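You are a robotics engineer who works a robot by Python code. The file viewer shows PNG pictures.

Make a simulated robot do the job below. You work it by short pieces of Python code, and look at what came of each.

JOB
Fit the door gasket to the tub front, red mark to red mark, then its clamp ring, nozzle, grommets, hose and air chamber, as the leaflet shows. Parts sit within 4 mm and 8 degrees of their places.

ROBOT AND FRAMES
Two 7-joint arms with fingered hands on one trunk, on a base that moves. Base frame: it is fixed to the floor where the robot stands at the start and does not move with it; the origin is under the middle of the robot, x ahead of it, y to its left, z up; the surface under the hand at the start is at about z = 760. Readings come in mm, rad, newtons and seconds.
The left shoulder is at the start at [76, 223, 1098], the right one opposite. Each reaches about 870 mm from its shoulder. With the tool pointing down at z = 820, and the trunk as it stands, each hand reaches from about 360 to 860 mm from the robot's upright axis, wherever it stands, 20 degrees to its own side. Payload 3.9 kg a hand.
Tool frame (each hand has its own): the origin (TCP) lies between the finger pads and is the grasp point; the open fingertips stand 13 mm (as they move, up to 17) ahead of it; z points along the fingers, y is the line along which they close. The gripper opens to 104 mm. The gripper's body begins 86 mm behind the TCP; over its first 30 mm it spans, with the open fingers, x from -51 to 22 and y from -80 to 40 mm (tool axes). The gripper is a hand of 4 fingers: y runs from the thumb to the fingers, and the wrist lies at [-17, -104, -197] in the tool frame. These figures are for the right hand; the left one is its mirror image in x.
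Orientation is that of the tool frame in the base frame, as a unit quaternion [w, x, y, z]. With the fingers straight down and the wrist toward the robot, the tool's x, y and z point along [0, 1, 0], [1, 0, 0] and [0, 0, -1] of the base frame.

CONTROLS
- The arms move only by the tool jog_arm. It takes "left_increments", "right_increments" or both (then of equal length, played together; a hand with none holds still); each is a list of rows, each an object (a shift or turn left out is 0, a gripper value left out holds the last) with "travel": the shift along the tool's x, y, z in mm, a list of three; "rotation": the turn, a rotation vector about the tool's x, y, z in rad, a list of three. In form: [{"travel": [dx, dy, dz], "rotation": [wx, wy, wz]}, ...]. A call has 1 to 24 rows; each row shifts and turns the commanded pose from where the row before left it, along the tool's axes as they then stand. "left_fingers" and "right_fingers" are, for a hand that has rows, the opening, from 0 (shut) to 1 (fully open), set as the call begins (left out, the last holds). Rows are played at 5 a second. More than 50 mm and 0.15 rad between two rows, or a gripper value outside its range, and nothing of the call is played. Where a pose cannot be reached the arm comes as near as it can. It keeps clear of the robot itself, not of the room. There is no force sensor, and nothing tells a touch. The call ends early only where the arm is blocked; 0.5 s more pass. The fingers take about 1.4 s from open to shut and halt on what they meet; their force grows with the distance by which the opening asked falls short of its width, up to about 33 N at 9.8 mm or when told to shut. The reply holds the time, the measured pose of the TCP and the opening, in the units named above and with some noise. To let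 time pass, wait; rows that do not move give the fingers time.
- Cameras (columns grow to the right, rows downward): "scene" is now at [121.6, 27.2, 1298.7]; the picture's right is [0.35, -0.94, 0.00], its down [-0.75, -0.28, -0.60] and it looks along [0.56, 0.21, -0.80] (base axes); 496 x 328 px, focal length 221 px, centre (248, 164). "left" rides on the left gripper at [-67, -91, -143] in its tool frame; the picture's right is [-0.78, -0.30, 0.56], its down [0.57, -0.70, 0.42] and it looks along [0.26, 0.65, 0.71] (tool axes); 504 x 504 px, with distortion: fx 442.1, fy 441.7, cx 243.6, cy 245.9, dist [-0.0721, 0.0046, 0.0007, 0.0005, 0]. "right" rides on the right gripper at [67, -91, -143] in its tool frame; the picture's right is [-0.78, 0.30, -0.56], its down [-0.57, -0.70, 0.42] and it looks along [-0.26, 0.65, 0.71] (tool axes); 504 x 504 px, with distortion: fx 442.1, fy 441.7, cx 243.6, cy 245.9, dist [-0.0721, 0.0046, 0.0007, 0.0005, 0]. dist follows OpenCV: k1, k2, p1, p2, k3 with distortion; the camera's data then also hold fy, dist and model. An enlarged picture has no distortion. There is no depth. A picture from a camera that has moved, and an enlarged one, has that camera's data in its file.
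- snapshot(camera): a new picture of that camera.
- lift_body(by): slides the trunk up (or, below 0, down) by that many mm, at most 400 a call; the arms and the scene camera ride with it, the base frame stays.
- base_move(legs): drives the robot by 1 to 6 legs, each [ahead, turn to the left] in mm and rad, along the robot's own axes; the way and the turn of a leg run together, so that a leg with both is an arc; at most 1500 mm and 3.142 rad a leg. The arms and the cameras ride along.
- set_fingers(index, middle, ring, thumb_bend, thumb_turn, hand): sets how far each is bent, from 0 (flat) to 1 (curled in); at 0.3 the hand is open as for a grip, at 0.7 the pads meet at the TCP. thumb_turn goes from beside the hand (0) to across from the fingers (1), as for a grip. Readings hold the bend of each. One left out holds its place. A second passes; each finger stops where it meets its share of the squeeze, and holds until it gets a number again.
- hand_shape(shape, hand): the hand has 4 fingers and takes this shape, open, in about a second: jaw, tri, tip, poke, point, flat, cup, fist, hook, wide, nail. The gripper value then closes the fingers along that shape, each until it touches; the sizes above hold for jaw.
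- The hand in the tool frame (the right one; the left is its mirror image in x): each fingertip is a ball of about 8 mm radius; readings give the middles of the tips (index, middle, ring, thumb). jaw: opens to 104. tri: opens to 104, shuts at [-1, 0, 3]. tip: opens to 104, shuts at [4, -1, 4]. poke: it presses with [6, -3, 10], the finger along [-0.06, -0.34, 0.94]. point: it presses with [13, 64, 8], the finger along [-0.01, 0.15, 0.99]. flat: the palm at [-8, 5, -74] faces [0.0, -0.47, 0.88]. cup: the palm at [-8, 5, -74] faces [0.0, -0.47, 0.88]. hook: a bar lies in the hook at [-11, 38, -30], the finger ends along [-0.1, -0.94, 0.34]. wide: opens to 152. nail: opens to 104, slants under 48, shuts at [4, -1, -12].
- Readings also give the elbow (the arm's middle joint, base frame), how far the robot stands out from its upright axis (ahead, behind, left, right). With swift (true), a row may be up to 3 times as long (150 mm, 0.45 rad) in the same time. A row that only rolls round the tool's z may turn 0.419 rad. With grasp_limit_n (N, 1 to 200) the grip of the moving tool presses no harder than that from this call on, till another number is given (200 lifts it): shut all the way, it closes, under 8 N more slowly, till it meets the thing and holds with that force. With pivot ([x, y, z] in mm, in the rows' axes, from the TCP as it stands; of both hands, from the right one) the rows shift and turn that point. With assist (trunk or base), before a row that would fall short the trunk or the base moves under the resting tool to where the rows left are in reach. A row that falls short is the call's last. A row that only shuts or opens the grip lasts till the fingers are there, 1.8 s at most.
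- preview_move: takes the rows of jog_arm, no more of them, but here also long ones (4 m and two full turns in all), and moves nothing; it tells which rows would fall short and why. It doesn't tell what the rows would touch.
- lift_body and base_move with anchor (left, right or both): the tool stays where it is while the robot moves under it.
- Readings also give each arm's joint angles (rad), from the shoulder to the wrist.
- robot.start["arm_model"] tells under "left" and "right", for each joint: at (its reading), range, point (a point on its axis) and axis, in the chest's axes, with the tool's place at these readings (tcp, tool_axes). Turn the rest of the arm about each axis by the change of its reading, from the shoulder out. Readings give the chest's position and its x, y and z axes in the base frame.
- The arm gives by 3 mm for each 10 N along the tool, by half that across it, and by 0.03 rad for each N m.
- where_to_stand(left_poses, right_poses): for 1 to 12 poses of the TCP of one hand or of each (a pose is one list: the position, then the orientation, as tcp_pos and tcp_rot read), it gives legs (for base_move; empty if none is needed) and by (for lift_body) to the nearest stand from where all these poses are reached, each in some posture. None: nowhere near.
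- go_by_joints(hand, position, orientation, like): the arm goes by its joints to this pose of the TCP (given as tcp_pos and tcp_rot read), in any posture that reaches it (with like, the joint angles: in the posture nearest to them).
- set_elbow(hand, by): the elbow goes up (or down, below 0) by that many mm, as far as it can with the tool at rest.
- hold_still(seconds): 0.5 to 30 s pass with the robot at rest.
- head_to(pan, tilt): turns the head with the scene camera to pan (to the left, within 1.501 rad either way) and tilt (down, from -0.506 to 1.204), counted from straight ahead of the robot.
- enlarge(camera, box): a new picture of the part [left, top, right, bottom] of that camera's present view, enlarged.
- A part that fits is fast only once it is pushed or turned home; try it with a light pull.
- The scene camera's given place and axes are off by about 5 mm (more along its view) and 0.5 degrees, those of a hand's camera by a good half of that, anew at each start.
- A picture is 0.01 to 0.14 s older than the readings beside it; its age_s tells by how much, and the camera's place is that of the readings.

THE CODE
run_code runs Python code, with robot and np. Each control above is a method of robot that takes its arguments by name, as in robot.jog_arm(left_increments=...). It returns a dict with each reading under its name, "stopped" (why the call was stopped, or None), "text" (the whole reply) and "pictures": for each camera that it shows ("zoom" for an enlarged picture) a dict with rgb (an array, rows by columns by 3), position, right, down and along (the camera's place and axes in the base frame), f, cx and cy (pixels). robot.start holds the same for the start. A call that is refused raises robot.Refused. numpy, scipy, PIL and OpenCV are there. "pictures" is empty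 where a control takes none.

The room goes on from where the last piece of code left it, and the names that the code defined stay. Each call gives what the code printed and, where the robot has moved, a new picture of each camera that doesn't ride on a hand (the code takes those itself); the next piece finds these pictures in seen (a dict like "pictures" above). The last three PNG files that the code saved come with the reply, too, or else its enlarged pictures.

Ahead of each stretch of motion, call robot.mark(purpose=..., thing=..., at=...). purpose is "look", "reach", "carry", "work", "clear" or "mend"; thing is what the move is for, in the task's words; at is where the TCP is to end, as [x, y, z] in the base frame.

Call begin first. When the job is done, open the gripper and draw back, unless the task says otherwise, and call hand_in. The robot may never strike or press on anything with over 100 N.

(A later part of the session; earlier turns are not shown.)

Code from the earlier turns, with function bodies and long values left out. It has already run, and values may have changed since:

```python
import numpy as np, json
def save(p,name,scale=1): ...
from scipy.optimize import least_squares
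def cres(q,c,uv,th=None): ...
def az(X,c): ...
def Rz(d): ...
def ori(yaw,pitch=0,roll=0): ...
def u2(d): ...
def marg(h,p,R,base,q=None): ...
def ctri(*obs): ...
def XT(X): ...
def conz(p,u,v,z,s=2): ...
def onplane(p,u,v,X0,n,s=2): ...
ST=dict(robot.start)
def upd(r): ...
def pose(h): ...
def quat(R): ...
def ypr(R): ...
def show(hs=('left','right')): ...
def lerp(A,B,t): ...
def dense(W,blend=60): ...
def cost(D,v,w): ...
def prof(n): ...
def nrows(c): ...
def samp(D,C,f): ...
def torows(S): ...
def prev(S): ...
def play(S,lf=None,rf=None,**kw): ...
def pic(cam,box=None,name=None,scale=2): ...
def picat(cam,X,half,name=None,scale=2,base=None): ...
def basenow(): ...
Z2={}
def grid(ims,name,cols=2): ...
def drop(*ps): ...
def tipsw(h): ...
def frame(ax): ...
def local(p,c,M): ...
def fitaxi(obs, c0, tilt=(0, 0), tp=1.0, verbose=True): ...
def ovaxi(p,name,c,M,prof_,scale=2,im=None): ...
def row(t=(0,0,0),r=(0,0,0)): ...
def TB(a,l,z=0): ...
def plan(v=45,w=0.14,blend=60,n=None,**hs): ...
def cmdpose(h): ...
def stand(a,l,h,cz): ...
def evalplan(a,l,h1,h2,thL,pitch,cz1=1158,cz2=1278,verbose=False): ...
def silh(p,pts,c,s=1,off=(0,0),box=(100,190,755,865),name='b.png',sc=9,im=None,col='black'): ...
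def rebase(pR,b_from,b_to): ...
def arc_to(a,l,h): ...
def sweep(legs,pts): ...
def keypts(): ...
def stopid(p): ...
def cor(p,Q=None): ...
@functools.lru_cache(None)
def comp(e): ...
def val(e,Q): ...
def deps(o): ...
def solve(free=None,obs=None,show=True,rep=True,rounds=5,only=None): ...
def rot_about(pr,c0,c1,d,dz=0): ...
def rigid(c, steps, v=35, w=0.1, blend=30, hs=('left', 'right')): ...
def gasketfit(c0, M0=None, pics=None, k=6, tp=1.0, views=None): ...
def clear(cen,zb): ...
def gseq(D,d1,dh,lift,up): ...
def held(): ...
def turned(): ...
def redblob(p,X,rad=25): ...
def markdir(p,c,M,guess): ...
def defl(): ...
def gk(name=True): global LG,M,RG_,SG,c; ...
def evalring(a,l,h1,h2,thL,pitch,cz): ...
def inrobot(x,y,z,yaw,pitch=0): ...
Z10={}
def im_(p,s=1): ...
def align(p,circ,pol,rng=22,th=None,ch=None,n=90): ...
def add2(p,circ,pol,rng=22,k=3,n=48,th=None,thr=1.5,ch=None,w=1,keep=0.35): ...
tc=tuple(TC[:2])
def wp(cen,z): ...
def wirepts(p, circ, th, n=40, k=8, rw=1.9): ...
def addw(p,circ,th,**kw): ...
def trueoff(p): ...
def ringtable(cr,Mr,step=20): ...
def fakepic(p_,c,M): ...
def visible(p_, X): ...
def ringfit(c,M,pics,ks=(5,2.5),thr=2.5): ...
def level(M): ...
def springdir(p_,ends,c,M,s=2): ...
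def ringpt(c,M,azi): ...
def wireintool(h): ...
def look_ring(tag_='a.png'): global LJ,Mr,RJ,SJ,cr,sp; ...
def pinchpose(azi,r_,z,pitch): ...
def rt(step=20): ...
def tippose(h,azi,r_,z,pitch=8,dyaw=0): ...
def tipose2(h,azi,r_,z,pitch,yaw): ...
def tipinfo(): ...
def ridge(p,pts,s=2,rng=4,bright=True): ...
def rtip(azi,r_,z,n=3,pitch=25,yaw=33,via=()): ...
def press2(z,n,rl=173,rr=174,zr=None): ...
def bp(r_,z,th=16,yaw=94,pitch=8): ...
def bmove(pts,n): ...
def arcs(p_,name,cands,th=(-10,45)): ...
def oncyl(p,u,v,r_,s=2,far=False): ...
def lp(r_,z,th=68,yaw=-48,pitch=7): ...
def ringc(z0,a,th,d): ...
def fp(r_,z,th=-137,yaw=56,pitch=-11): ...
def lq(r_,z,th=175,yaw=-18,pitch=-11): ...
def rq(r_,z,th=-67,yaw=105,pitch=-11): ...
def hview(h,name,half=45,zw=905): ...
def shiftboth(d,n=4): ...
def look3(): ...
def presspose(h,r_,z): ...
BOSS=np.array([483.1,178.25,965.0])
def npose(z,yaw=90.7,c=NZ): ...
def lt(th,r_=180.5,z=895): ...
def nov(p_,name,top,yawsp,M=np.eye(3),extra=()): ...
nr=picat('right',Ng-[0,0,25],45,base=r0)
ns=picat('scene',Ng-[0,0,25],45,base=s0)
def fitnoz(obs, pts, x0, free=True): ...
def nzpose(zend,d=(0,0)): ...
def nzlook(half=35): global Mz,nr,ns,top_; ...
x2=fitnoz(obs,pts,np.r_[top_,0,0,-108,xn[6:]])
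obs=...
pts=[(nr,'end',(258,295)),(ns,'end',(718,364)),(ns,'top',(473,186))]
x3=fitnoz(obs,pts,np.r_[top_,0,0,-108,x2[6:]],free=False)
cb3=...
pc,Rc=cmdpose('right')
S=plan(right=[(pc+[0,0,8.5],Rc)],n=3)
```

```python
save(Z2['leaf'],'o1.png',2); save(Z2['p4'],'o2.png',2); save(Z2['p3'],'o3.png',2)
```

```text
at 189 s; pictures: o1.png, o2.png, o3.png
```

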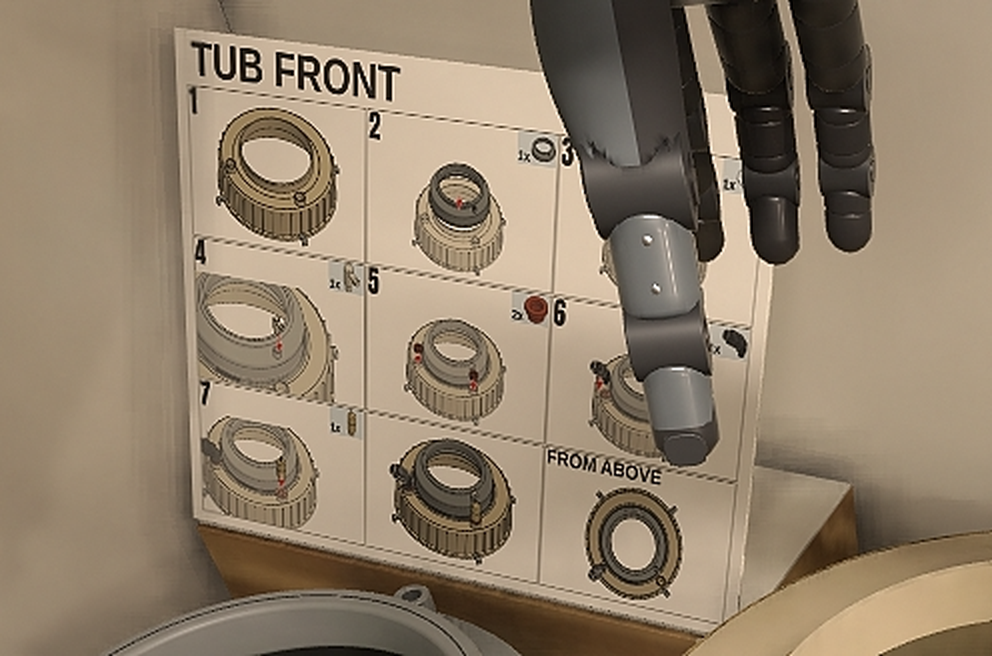

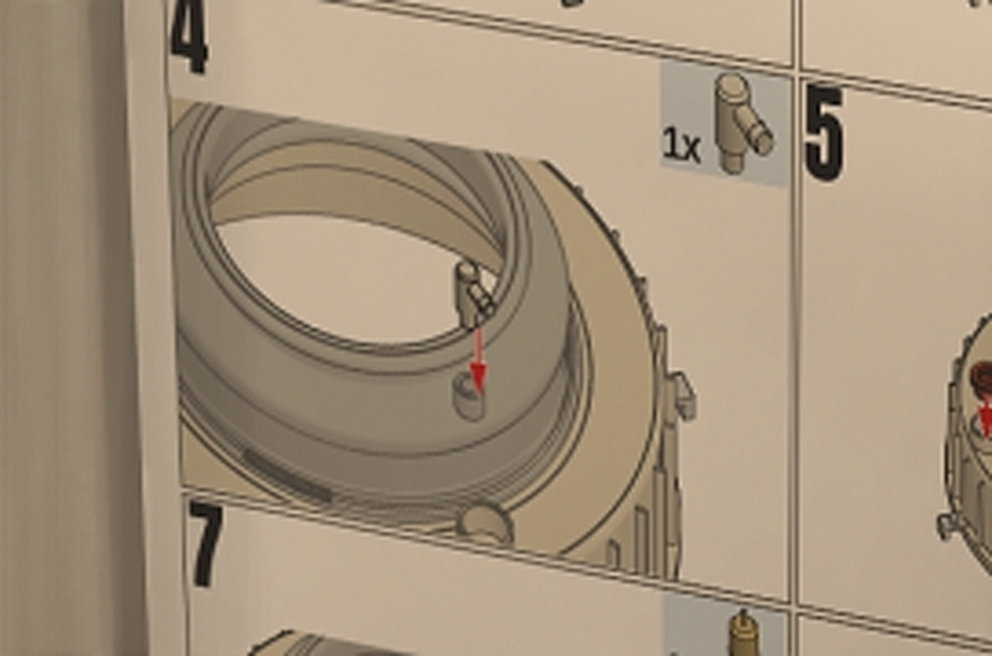

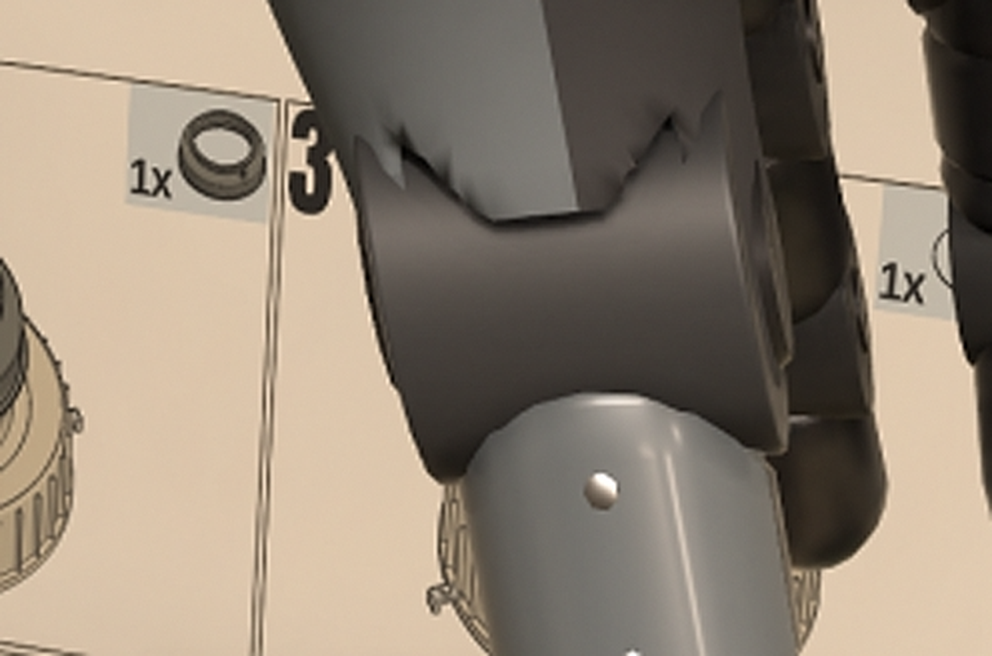

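```python
robot.mark(purpose='mend',thing='nozzle: grip higher and press it home',at=[481,178,994.5])
pc,Rc=cmdpose('right')
play(plan(right=[(pc+[0,0,-3.5],Rc)],n=2))
r=upd(robot.jog_arm(right_increments=[row(),row([0,0,-1.5]),row([0,0,-2.5]),row([0,0,-0.8])],right_fingers=0.22)); print(ST['right_gripper_width'],np.array(ST['right_fingertips']))
nA=picat('scene',BOSS+[0,0,15],35,'o1.png'); nC=picat('right',BOSS+[0,0,15],35,'o3.png'); defl()
```

```text
right at [481.3 178.9 989.9] miss [ 0.29  0.87 -0.94] rot miss deg [ 0.19  0.11 -0.11] w 7.0 q [1.293, 0.969, -1.571, 1.688, -0.974, 0.934, 1.751]
23.2 [[  9.3  19.9   4.3]
 [-10.7  19.1   4.4]
 [-30.1  -6.4 -53.6]
 [  0.3 -19.4   3. ]]
left meas-cmd [1.2  1.19 0.55] rot [-0.1   0.04 -0.27] z 785.4 tips [ 28.8   3.5  29.4   3.8  23.4  -0.4 -28.4   3.4]
right meas-cmd [0.64 0.31 0.77] rot [ 0.04  0.17 -0.11] z 996.6 tips [ 19.9   4.3  19.1   4.4  -6.4 -53.6 -19.4   3. ]
at 191 s; pictures: scene, o1.png, o3.png
```

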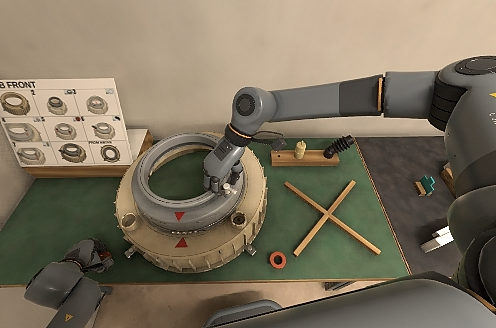

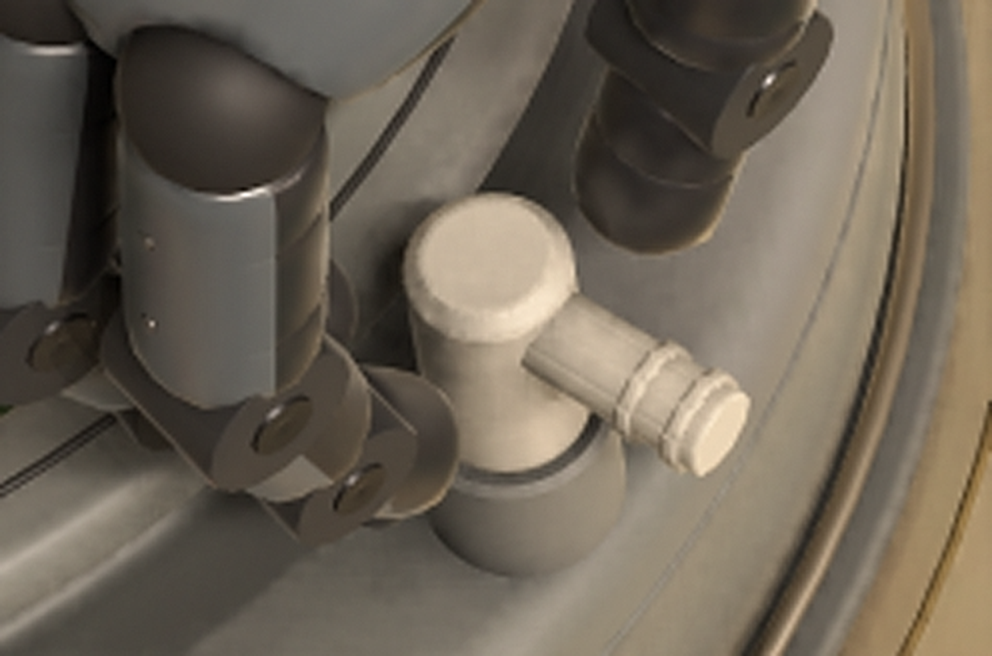

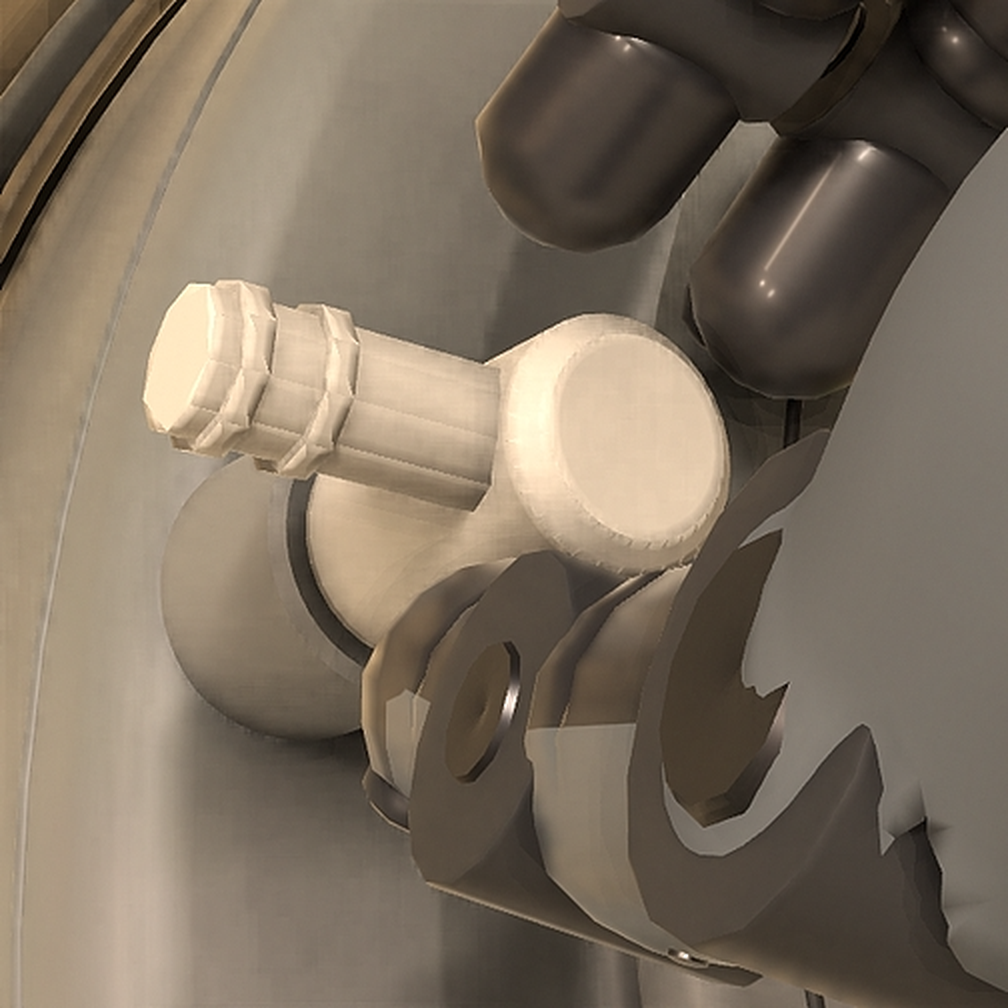

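```python
r=upd(robot.jog_arm(right_increments=[row([0,0,1.3]),row(),row()],right_fingers=0.0,grasp_limit_n=30)); print(ST['right_gripper_width'],np.array(ST['right_fingertips'])); defl()
pc,Rc=cmdpose('right')
play(plan(right=[(pc+[0,0,-9.5],Rc)],n=4)); defl()
nB=picat('scene',BOSS+[0,0,15],35,'o1.png'); nC=picat('right',BOSS+[0,0,15],35,'o3.png')
```

```text
10.1 [[  8.2  10.7   3.8]
 [ -9.9  10.1   4.4]
 [-30.4  -6.9 -56.1]
 [ -0.1 -14.9   2. ]]
left meas-cmd [1.3  1.19 0.45] rot [-0.1   0.04 -0.27] z 785.3 tips [ 28.8   3.5  29.4   3.8  23.4  -0.4 -28.4   3.4]
right meas-cmd [ 0.5  -0.04 -0.65] rot [ 0.04  0.17 -0.11] z 993.7 tips [ 10.7   3.8  10.1   4.4  -6.9 -56.1 -14.9   2. ]
right at [481.8 177.1 993. ] miss [ 0.8  -1.04  8.15] rot miss deg [ 0.5   0.02 -0.21] w 6.9 q [1.29, 0.972, -1.566, 1.686, -0.97, 0.934, 1.745]
left meas-cmd [ 0.6  -0.11  1.55] rot [ 0.01  0.   -0.27] z 786.4 tips [ 28.8   3.5  29.4   3.8  23.4  -0.4 -28.4   3.4]
right meas-cmd [ 0.8  -1.15  8.66] rot [ 0.5   0.02 -0.22] z 993.0 tips [ 10.3   3.7   8.2   3.5  -4.9 -63.3 -13.4   1.8]
at 193 s; pictures: scene, o1.png, o3.png
```

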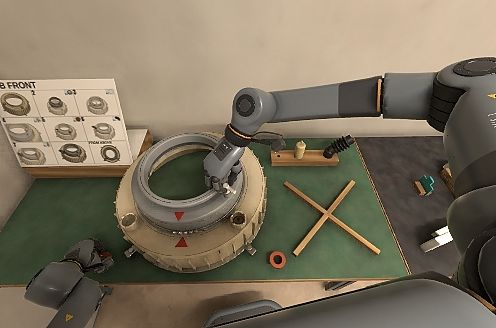

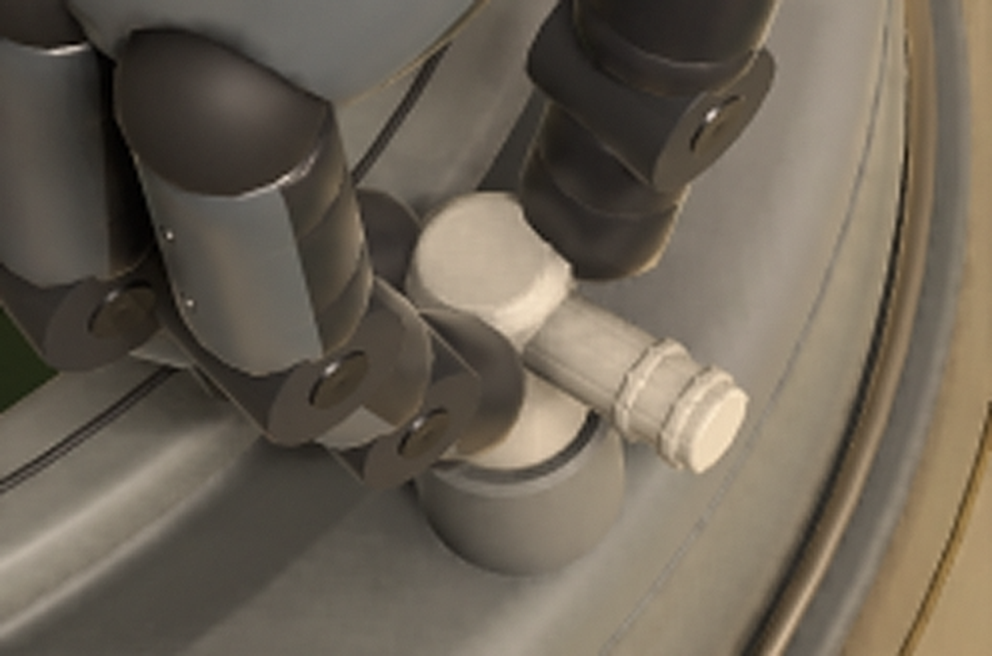

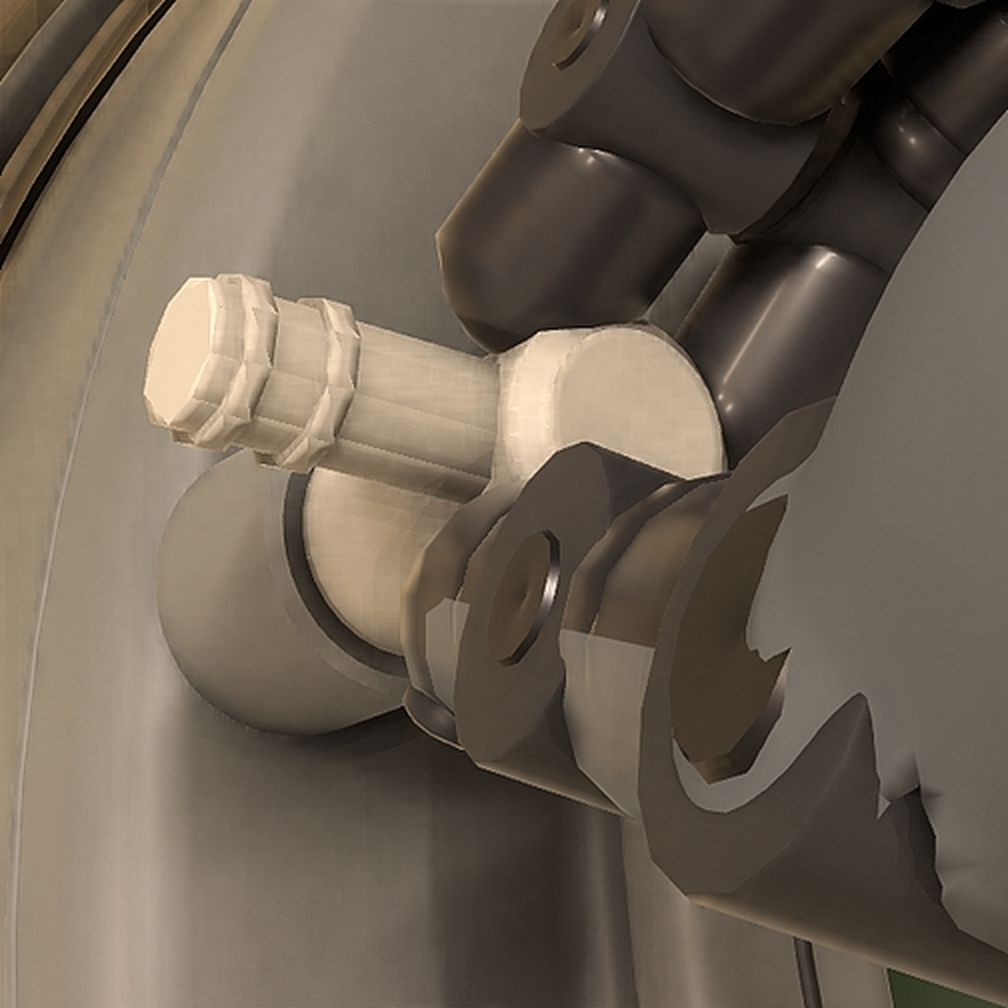

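```python
robot.mark(purpose='work',thing='nozzle: light pull',at=[481,178,996])
pc,Rc=cmdpose('right')
play(plan(right=[(pc+[0,0,12.3],Rc)],n=4)); defl()
nB=picat('scene',BOSS+[0,0,15],35,'o1.png'); nC=picat('right',BOSS+[0,0,15],35,'o3.png')
```

```text
right at [482.3 177.4 994.9] miss [ 1.3  -0.85 -1.74] rot miss deg [-0.12  0.22 -0.23] w 6.4 q [1.297, 0.976, -1.566, 1.691, -0.97, 0.942, 1.754]
left meas-cmd [0.15 1.24 1.2 ] rot [-0.1   0.04 -0.26] z 785.8 tips [ 28.8   3.5  29.4   3.8  23.4  -0.4 -27.8   2.5]
right meas-cmd [ 1.36 -1.07 -2.18] rot [-0.12  0.22 -0.22] z 994.9 tips [ 11.    4.3   9.3   3.9  -4.7 -63.4 -13.4   1.8]
at 194 s; pictures: scene, o1.png, o3.png
```

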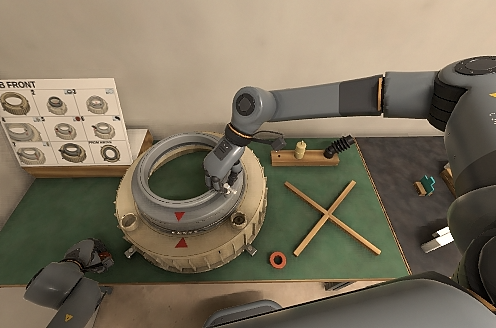

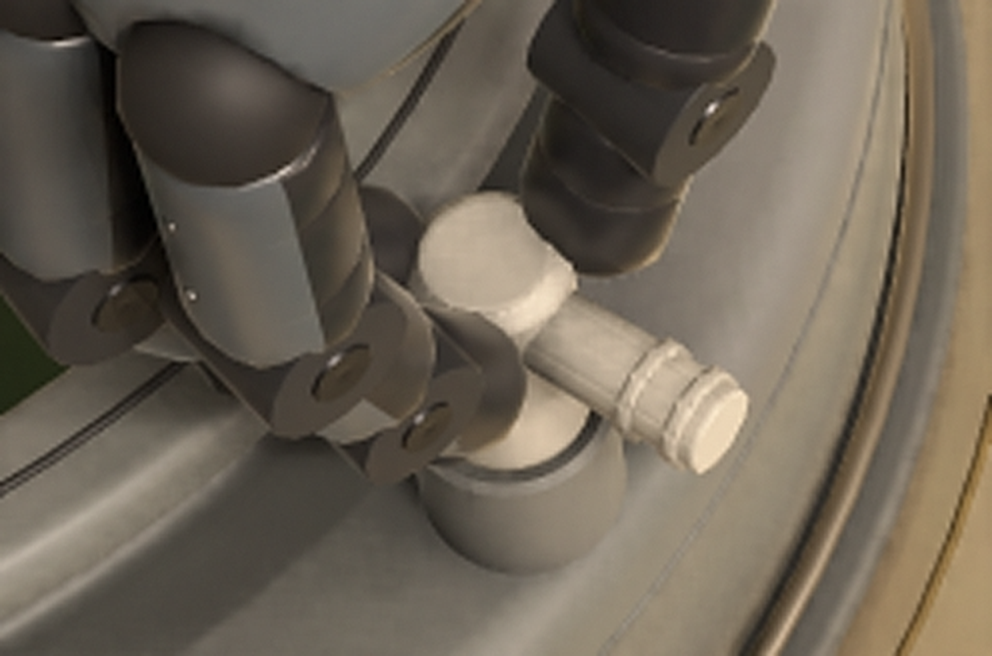

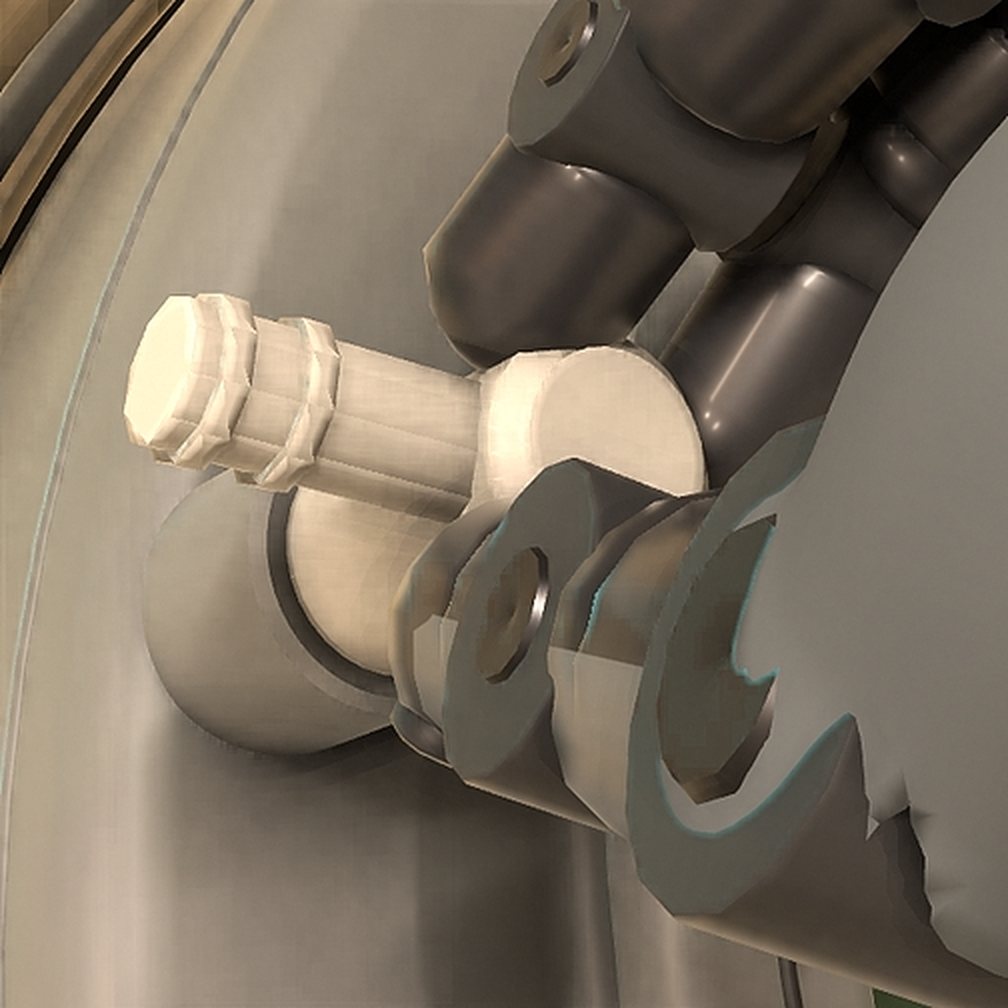

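```python
SL=np.array([352.25,431.0,903.6]); SR=np.array([441.0,134.75,903.6]); GRp=np.array([394.9,1.75,785.5])
q=np.array(ST['right_joint angles'])
seq=[(np.array([481,177,1040.]),ori(144,1)),(np.array([450,100,1030.]),ori(110,0)),(np.array([410,30,950.]),ori(65,0)),(GRp+[0,0,65],ori(30,0)),(GRp,ori(20,0)),(GRp+[0,0,130],ori(-5,0)),(SR+[0,0,45],ori(-45,0)),(SR+[0,0,8],ori(-45,0))]
for p,R in seq:
    m,q,_=marg('right',p,R,basenow(),q); m2,q2,_=marg('right',p,R,basenow()); print(round(m,2),np.round(q,2),'|',round(m2,2),np.round(q2,2))
S=plan(right=seq,v=60,w=0.2,blend=10); r=prev(S)
```

```text
0.78 [ 1.33  1.01 -1.5   1.73 -0.95  1.02  1.81] | 0.45 [ 0.88  0.87 -0.86  2.06  1.73 -1.34 -0.82]
0.31 [ 1.29  1.44 -1.6   2.2  -1.24  0.59  2.44] | -0.13 [ 0.39  1.15 -0.63  2.51  1.31 -1.11 -0.22]
-0.09 [-0.49  0.75 -0.15  2.51 -2.47  1.13  3.  ] | -1.5 [-0.31  1.22 -0.76  2.51  0.1  -0.95  0.65]
-0.48 [-1.15 -0.31 -0.24  2.37 -2.86  0.73  2.47] | 0.17 [-0.53  0.82 -0.92  2.34 -0.57 -1.04  1.17]
-0.22 [-1.15 -0.4  -0.19  2.13 -2.86  0.51  2.46] | 0.43 [-0.55  0.63 -0.89  2.08 -0.71 -0.99  1.32]
-6.69 [-1.15  0.02 -0.99  2.51 -2.85 -0.14  2.37] | 0.1 [-0.49  0.53 -1.01  2.41 -0.77 -1.63  1.43]
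0.0 [-0.24 -0.4  -0.79  1.76 -1.14 -1.95  1.6 ] | -0.02 [-0.18 -0.34 -0.81  1.77 -1.06 -2.01  1.63]
0.07 [-0.22 -0.33 -0.79  1.71 -1.04 -1.92  1.7 ] | 0.02 [-0.16 -0.26 -0.82  1.72 -0.95 -1.99  1.75]
21 rows: right hand would fall short: row 10, 12, 13, 14, 15, 16, 17, 18, 19, 20, 21 (row 10: joint 4, 7 at its end (1 is at the shoulder); short by 31.0 mm and 0.192 rad; another posture of the arm reaches the last pose; with assist the robot looks for a place from which the rows are in reach)
right fingertips at the last pose, as now bent (base frame): [[454.0, 133.0, 907.0], [440.0, 120.0, 907.0], [416.0, 117.0, 975.0], [431.0, 145.0, 909.0]]
at 194 s; pictures: scene
```

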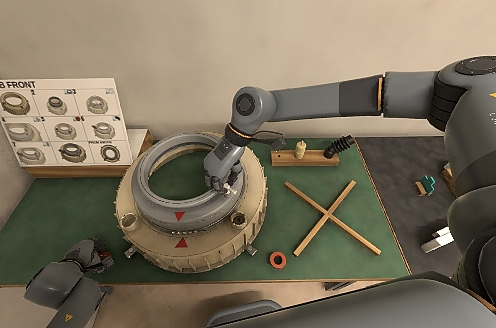

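```python
s0=pic('scene'); h0=picat('scene',TB(777,-385,830),70,'o1.png',base=s0); save(Z10['Lhose'],'o2.png',2); save(Z2['hose'],'o3.png',2)
```

```text
at 194 s; pictures: o1.png, o2.png, o3.png
```

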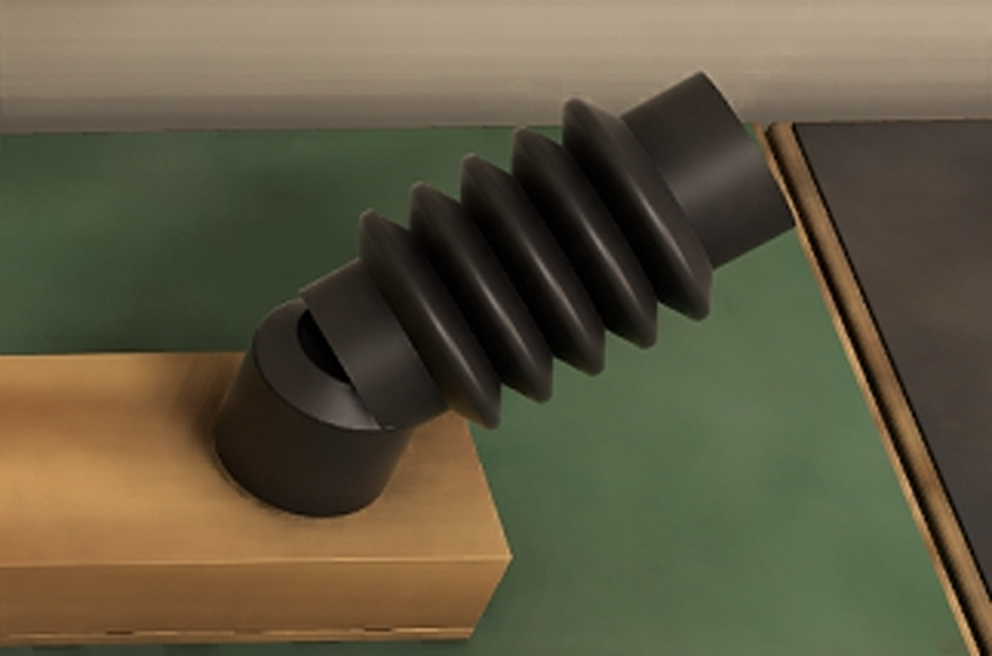

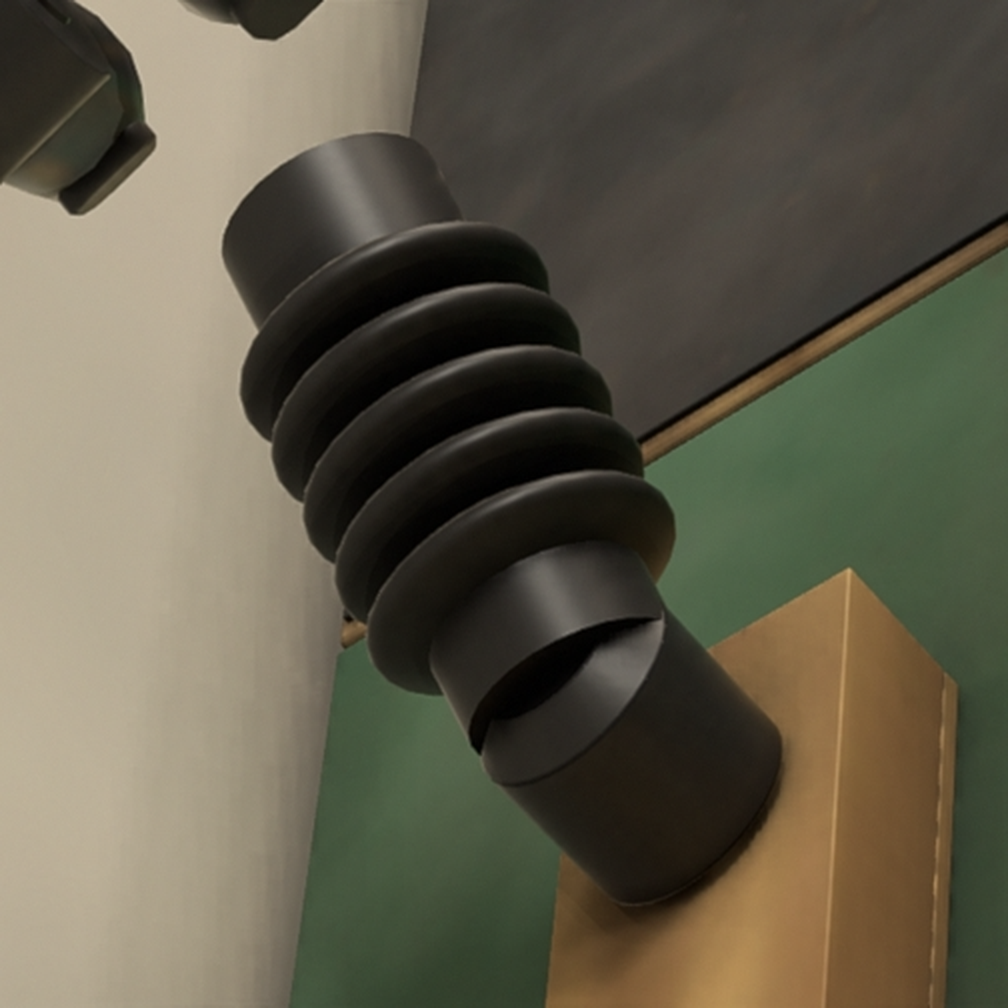

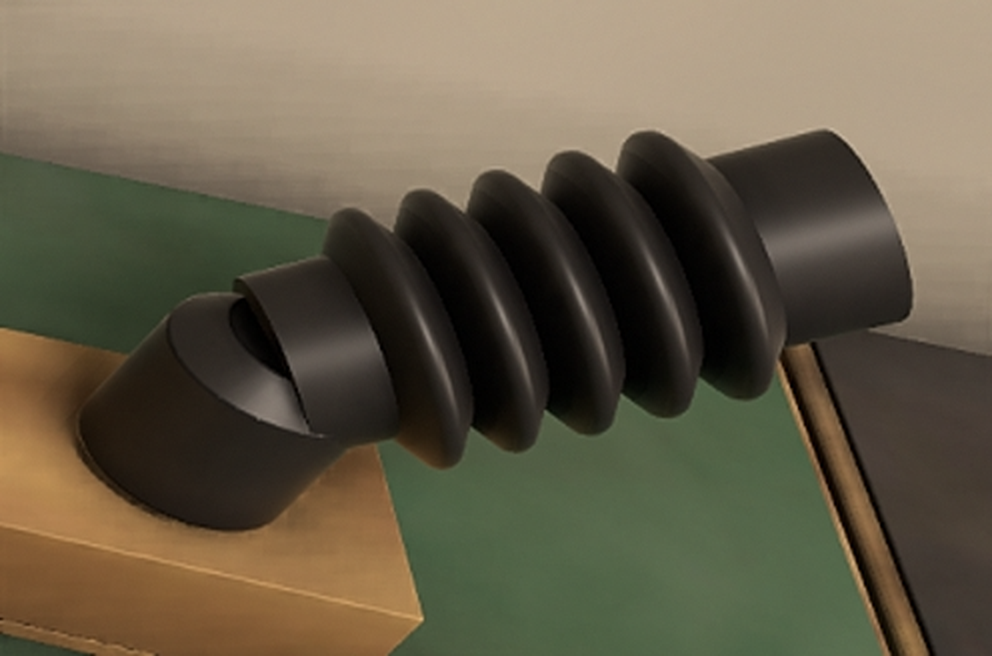

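```python
HA,HB,HC=h0,Z10['Lhose'],Z2['hose']
hobs=[(HA,'base',[(216,440),(240,485),(280,510),(325,516),(372,497)]),(HA,'top',[(252,345),(275,390),(320,419),(380,429)]),(HA,'b0',[(302,293),(325,335),(352,385),(380,427)]),(HA,'end',[(702,72),(740,115),(775,175),(795,222)]),
      (HA,'r1',[(366,209),(496,428)]),(HA,'r5',[(572,98),(704,320)]),
      (HB,'base',[(630,905),(700,880),(760,820),(781,750)]),(HB,'top',[(490,775),(530,780),(600,740),(655,665)]),(HB,'b0',[(475,740),(510,685),(580,635),(655,618)]),(HB,'end',[(223,240),(260,185),(330,142),(400,135)]),
      (HB,'r1',[(368,650),(674,520),(520,483)]),(HB,'r5',[(241,385),(548,280),(390,233)]),
      (HC,'base',[(79,425),(105,480),(170,518),(245,530)]),(HC,'top',[(168,335),(200,385),(260,420),(325,436)]),(HC,'b0',[(240,280),(275,330),(298,390),(308,428)]),(HC,'end',[(828,130),(875,175),(905,245),(912,305)]),
      (HC,'r1',[(346,209),(447,468)]),(HC,'r5',[(645,131),(750,399)])]
# x: ex,ey,ez (elbow), azimuth, elev, hbase, htop, rstub, rb, s0, send, rridge, s1, s5
def hgeo(x,M=np.eye(3)):
    d=M@(np.cos(np.radians(x[4]))*u2(x[3])+[0,0,np.sin(np.radians(x[4]))]); Mb=frame(d); c=x[:3]
    return dict(base=(c,M,x[5],x[7]),top=(c,M,x[6],x[7]),b0=(c,Mb,x[9],x[8]),end=(c,Mb,x[10],x[8]),r1=(c,Mb,x[12],x[11]),r5=(c,Mb,x[13],x[11]))
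def hres(G,obs): return np.concatenate([cres(local(p_,G[k][0],G[k][1]),(0,0,G[k][2],G[k][3]),np.array(u,float)/2)[0] for p_,k,u in obs])
x0=np.r_[TB(775,-335,822),-73,45,-31,0,19,18,0,95,25,18,66]
sh=least_squares(lambda x:np.r_[hres(hgeo(x),hobs),x[9]*.05],x0,loss='soft_l1',f_scale=.7); xh=sh.x; print(np.round(xh,1),np.sqrt((sh.fun**2).mean()),XT(xh[:3]))
def hov(p_,name,G,im=None):
    for k in G: im=ovaxi(p_,None,G[k][0],G[k][1],[(G[k][2],G[k][3])],im=im)
    im.save(name)
for p_,n_ in((HA,'o1.png'),(HB,'o2.png'),(HC,'o3.png')): hov(p_,n_,hgeo(xh))
```

```text
[ 841.2 -111.9  826.5  -70.2   50.5  -32.2   -1.9   17.6   21.2    6.1   95.4   27.5   27.8   63.2] 4.710399665022334 [ 773.6  -348.94  826.47]
at 194 s; pictures: o1.png, o2.png, o3.png
```

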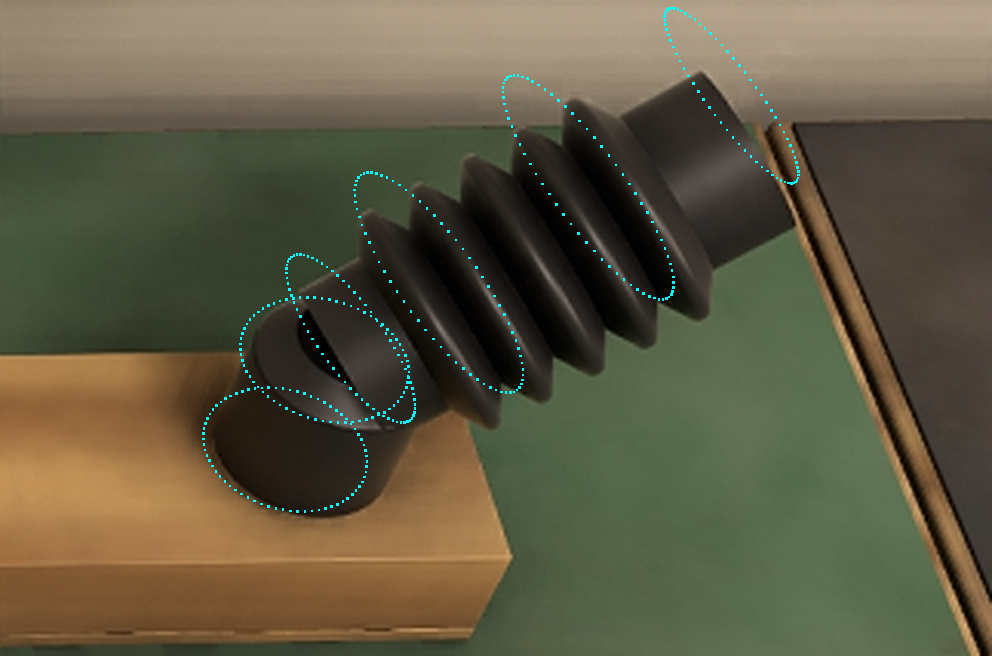

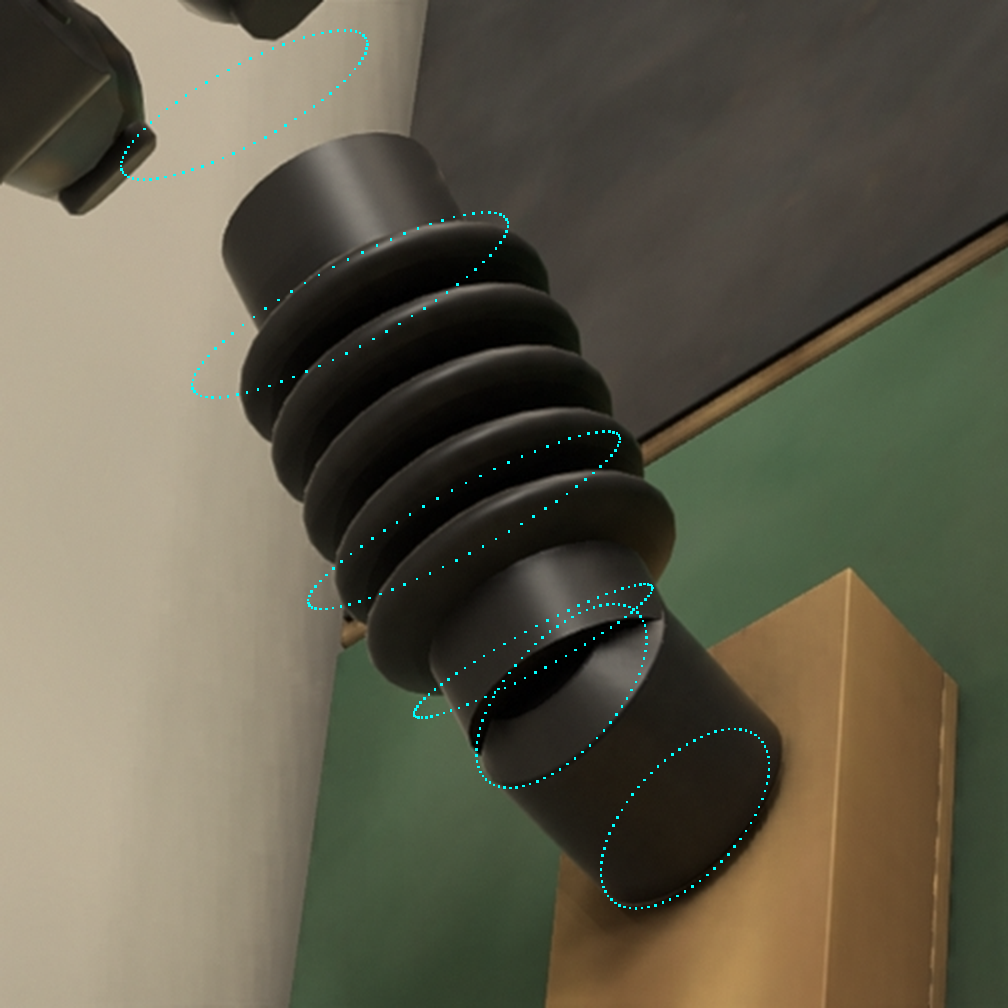

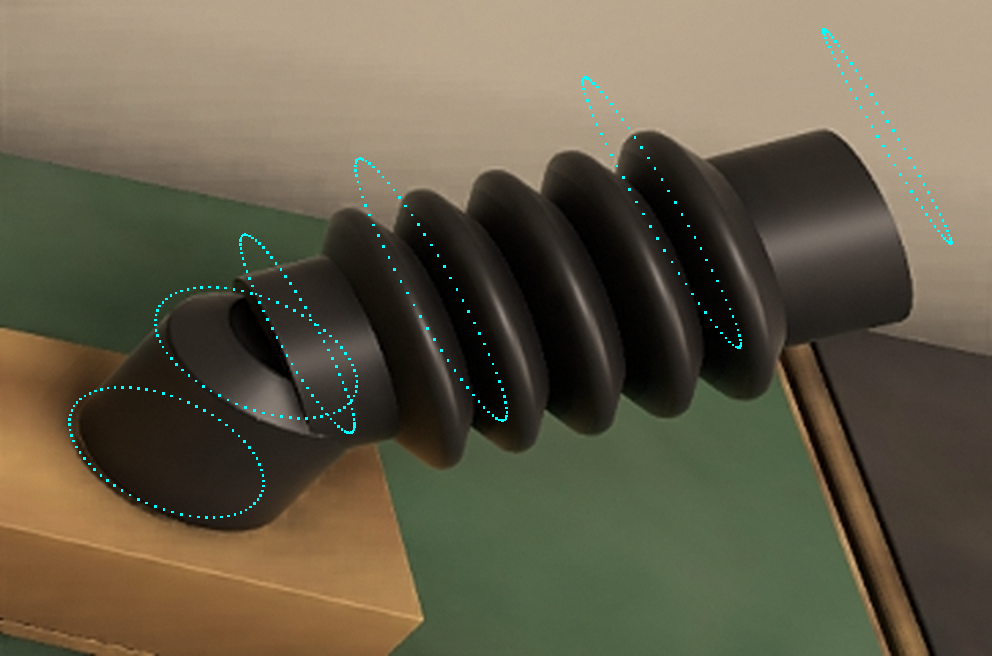

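```python
E=np.array(ctri((HA,338,360),(HB,570,695),(HC,265,358))[0]); F_=np.array(ctri((HA,748,147),(HB,335,205),(HC,868,225))[0]); d=F_-E; print(E,F_,np.linalg.norm(d),np.degrees(np.arcsin(d[2]/np.linalg.norm(d))))
x0=np.r_[E,az(F_,E[:2])[0],np.degrees(np.arcsin(d[2]/np.linalg.norm(d))),-30,0,18,17,0,np.linalg.norm(d),25,18,66]
sh=least_squares(lambda x:np.r_[hres(hgeo(x),hobs),x[9]*.05],x0,loss='soft_l1',f_scale=.7); xh=sh.x; print(np.round(xh,1),np.sqrt((sh.fun**2).mean()),XT(xh[:3]))
for p_,n_ in((HA,'o1.png'),(HB,'o2.png'),(HC,'o3.png')): hov(p_,n_,hgeo(xh))
```

```text
[ 843.83 -115.06  821.84] [ 877.48 -182.28  872.03] 90.39261064107261 33.73067528928198
[ 843.2 -115.9  819.4  -61.5   33.9  -27.4    2.8   18.4   18.3    1.5   91.6   27.1   22.    67.8] 0.4243999337852106 [ 774.35 -353.36  819.4 ]
at 194 s; pictures: o1.png, o2.png, o3.png
```

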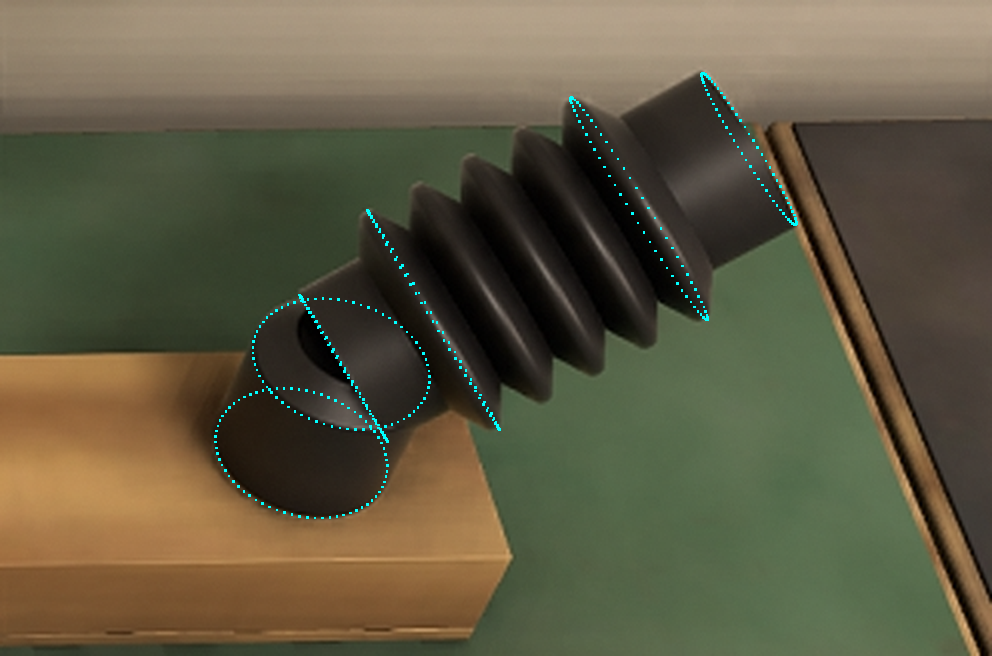

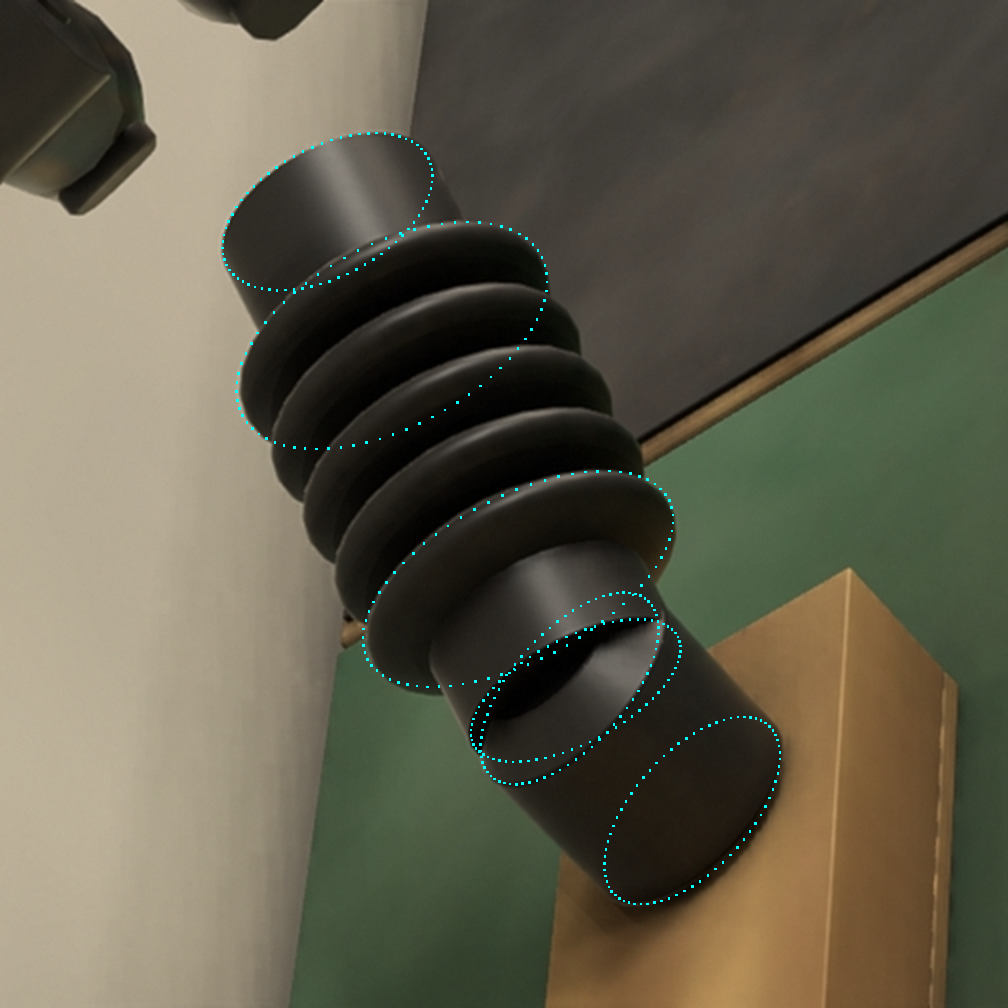

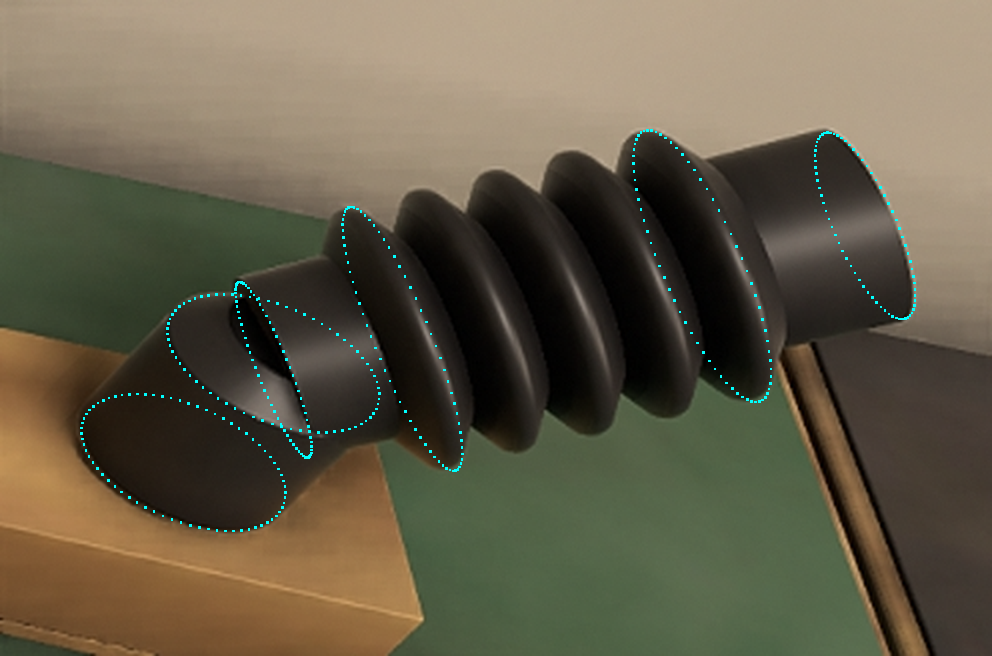

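```python
pc,Rc=cmdpose('right')
gT=np.array([1.0,0.8,0.0]); RL=ori(56,0); offL=np.array([0.6,0.8,0.6])
def glpose(z,d=(0,0)): return np.array([SL[0]+d[0],SL[1]+d[1],z])-RL@gT-offL,RL
pl_,Rl_=cmdpose('left')
WL=[(pl_+[2,-2,65],Rl_),(np.array([275,492,928.]),ori(53,0)),glpose(948),glpose(934)]
print([round(marg('left',*w,basenow())[0],2) for w in WL+[glpose(905)]])
S=plan(left=WL,v=42,w=0.14,blend=25); n=len(S['left'])-1
zz_=np.interp(np.arange(n+1),[0,2,3,4,6,8,n],[0,-2,1,8,32,50,55]); yy=np.interp(np.arange(n+1),[0,5,n],[0,0,1])
S['right']=[(pc+[0,0,z]+y*np.array([10,-35,0]),Rz(-6*y)@Rc) for z,y in zip(zz_,yy)]
r=prev(S)
for s in S['left']: print(np.round(az(s[0],tc),0),round(s[0][2]),end=' | ')
```

```text
[0.36, 0.14, 0.16, 0.2, 0.27]
9 rows: every row is in reach
left fingertips at the last pose, as now bent (base frame): [[376.0, 448.0, 930.0], [359.0, 459.0, 930.0], [339.0, 466.0, 934.0], [336.0, 407.0, 931.0]]
right fingertips at the last pose, as now bent (base frame): [[478.0, 145.0, 1048.0], [491.0, 158.0, 1048.0], [513.0, 163.0, 1116.0], [501.0, 134.0, 1050.0]]
[146. 338.] 785 | [146. 337.] 792 | [146. 336.] 815 | [146. 332.] 854 | [146. 320.] 890 | [147. 302.] 923 | [147. 266.] 936 | [148. 229.] 943 | [149. 207.] 941 | [149. 207.] 933 |
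at 194 s; pictures: scene
```

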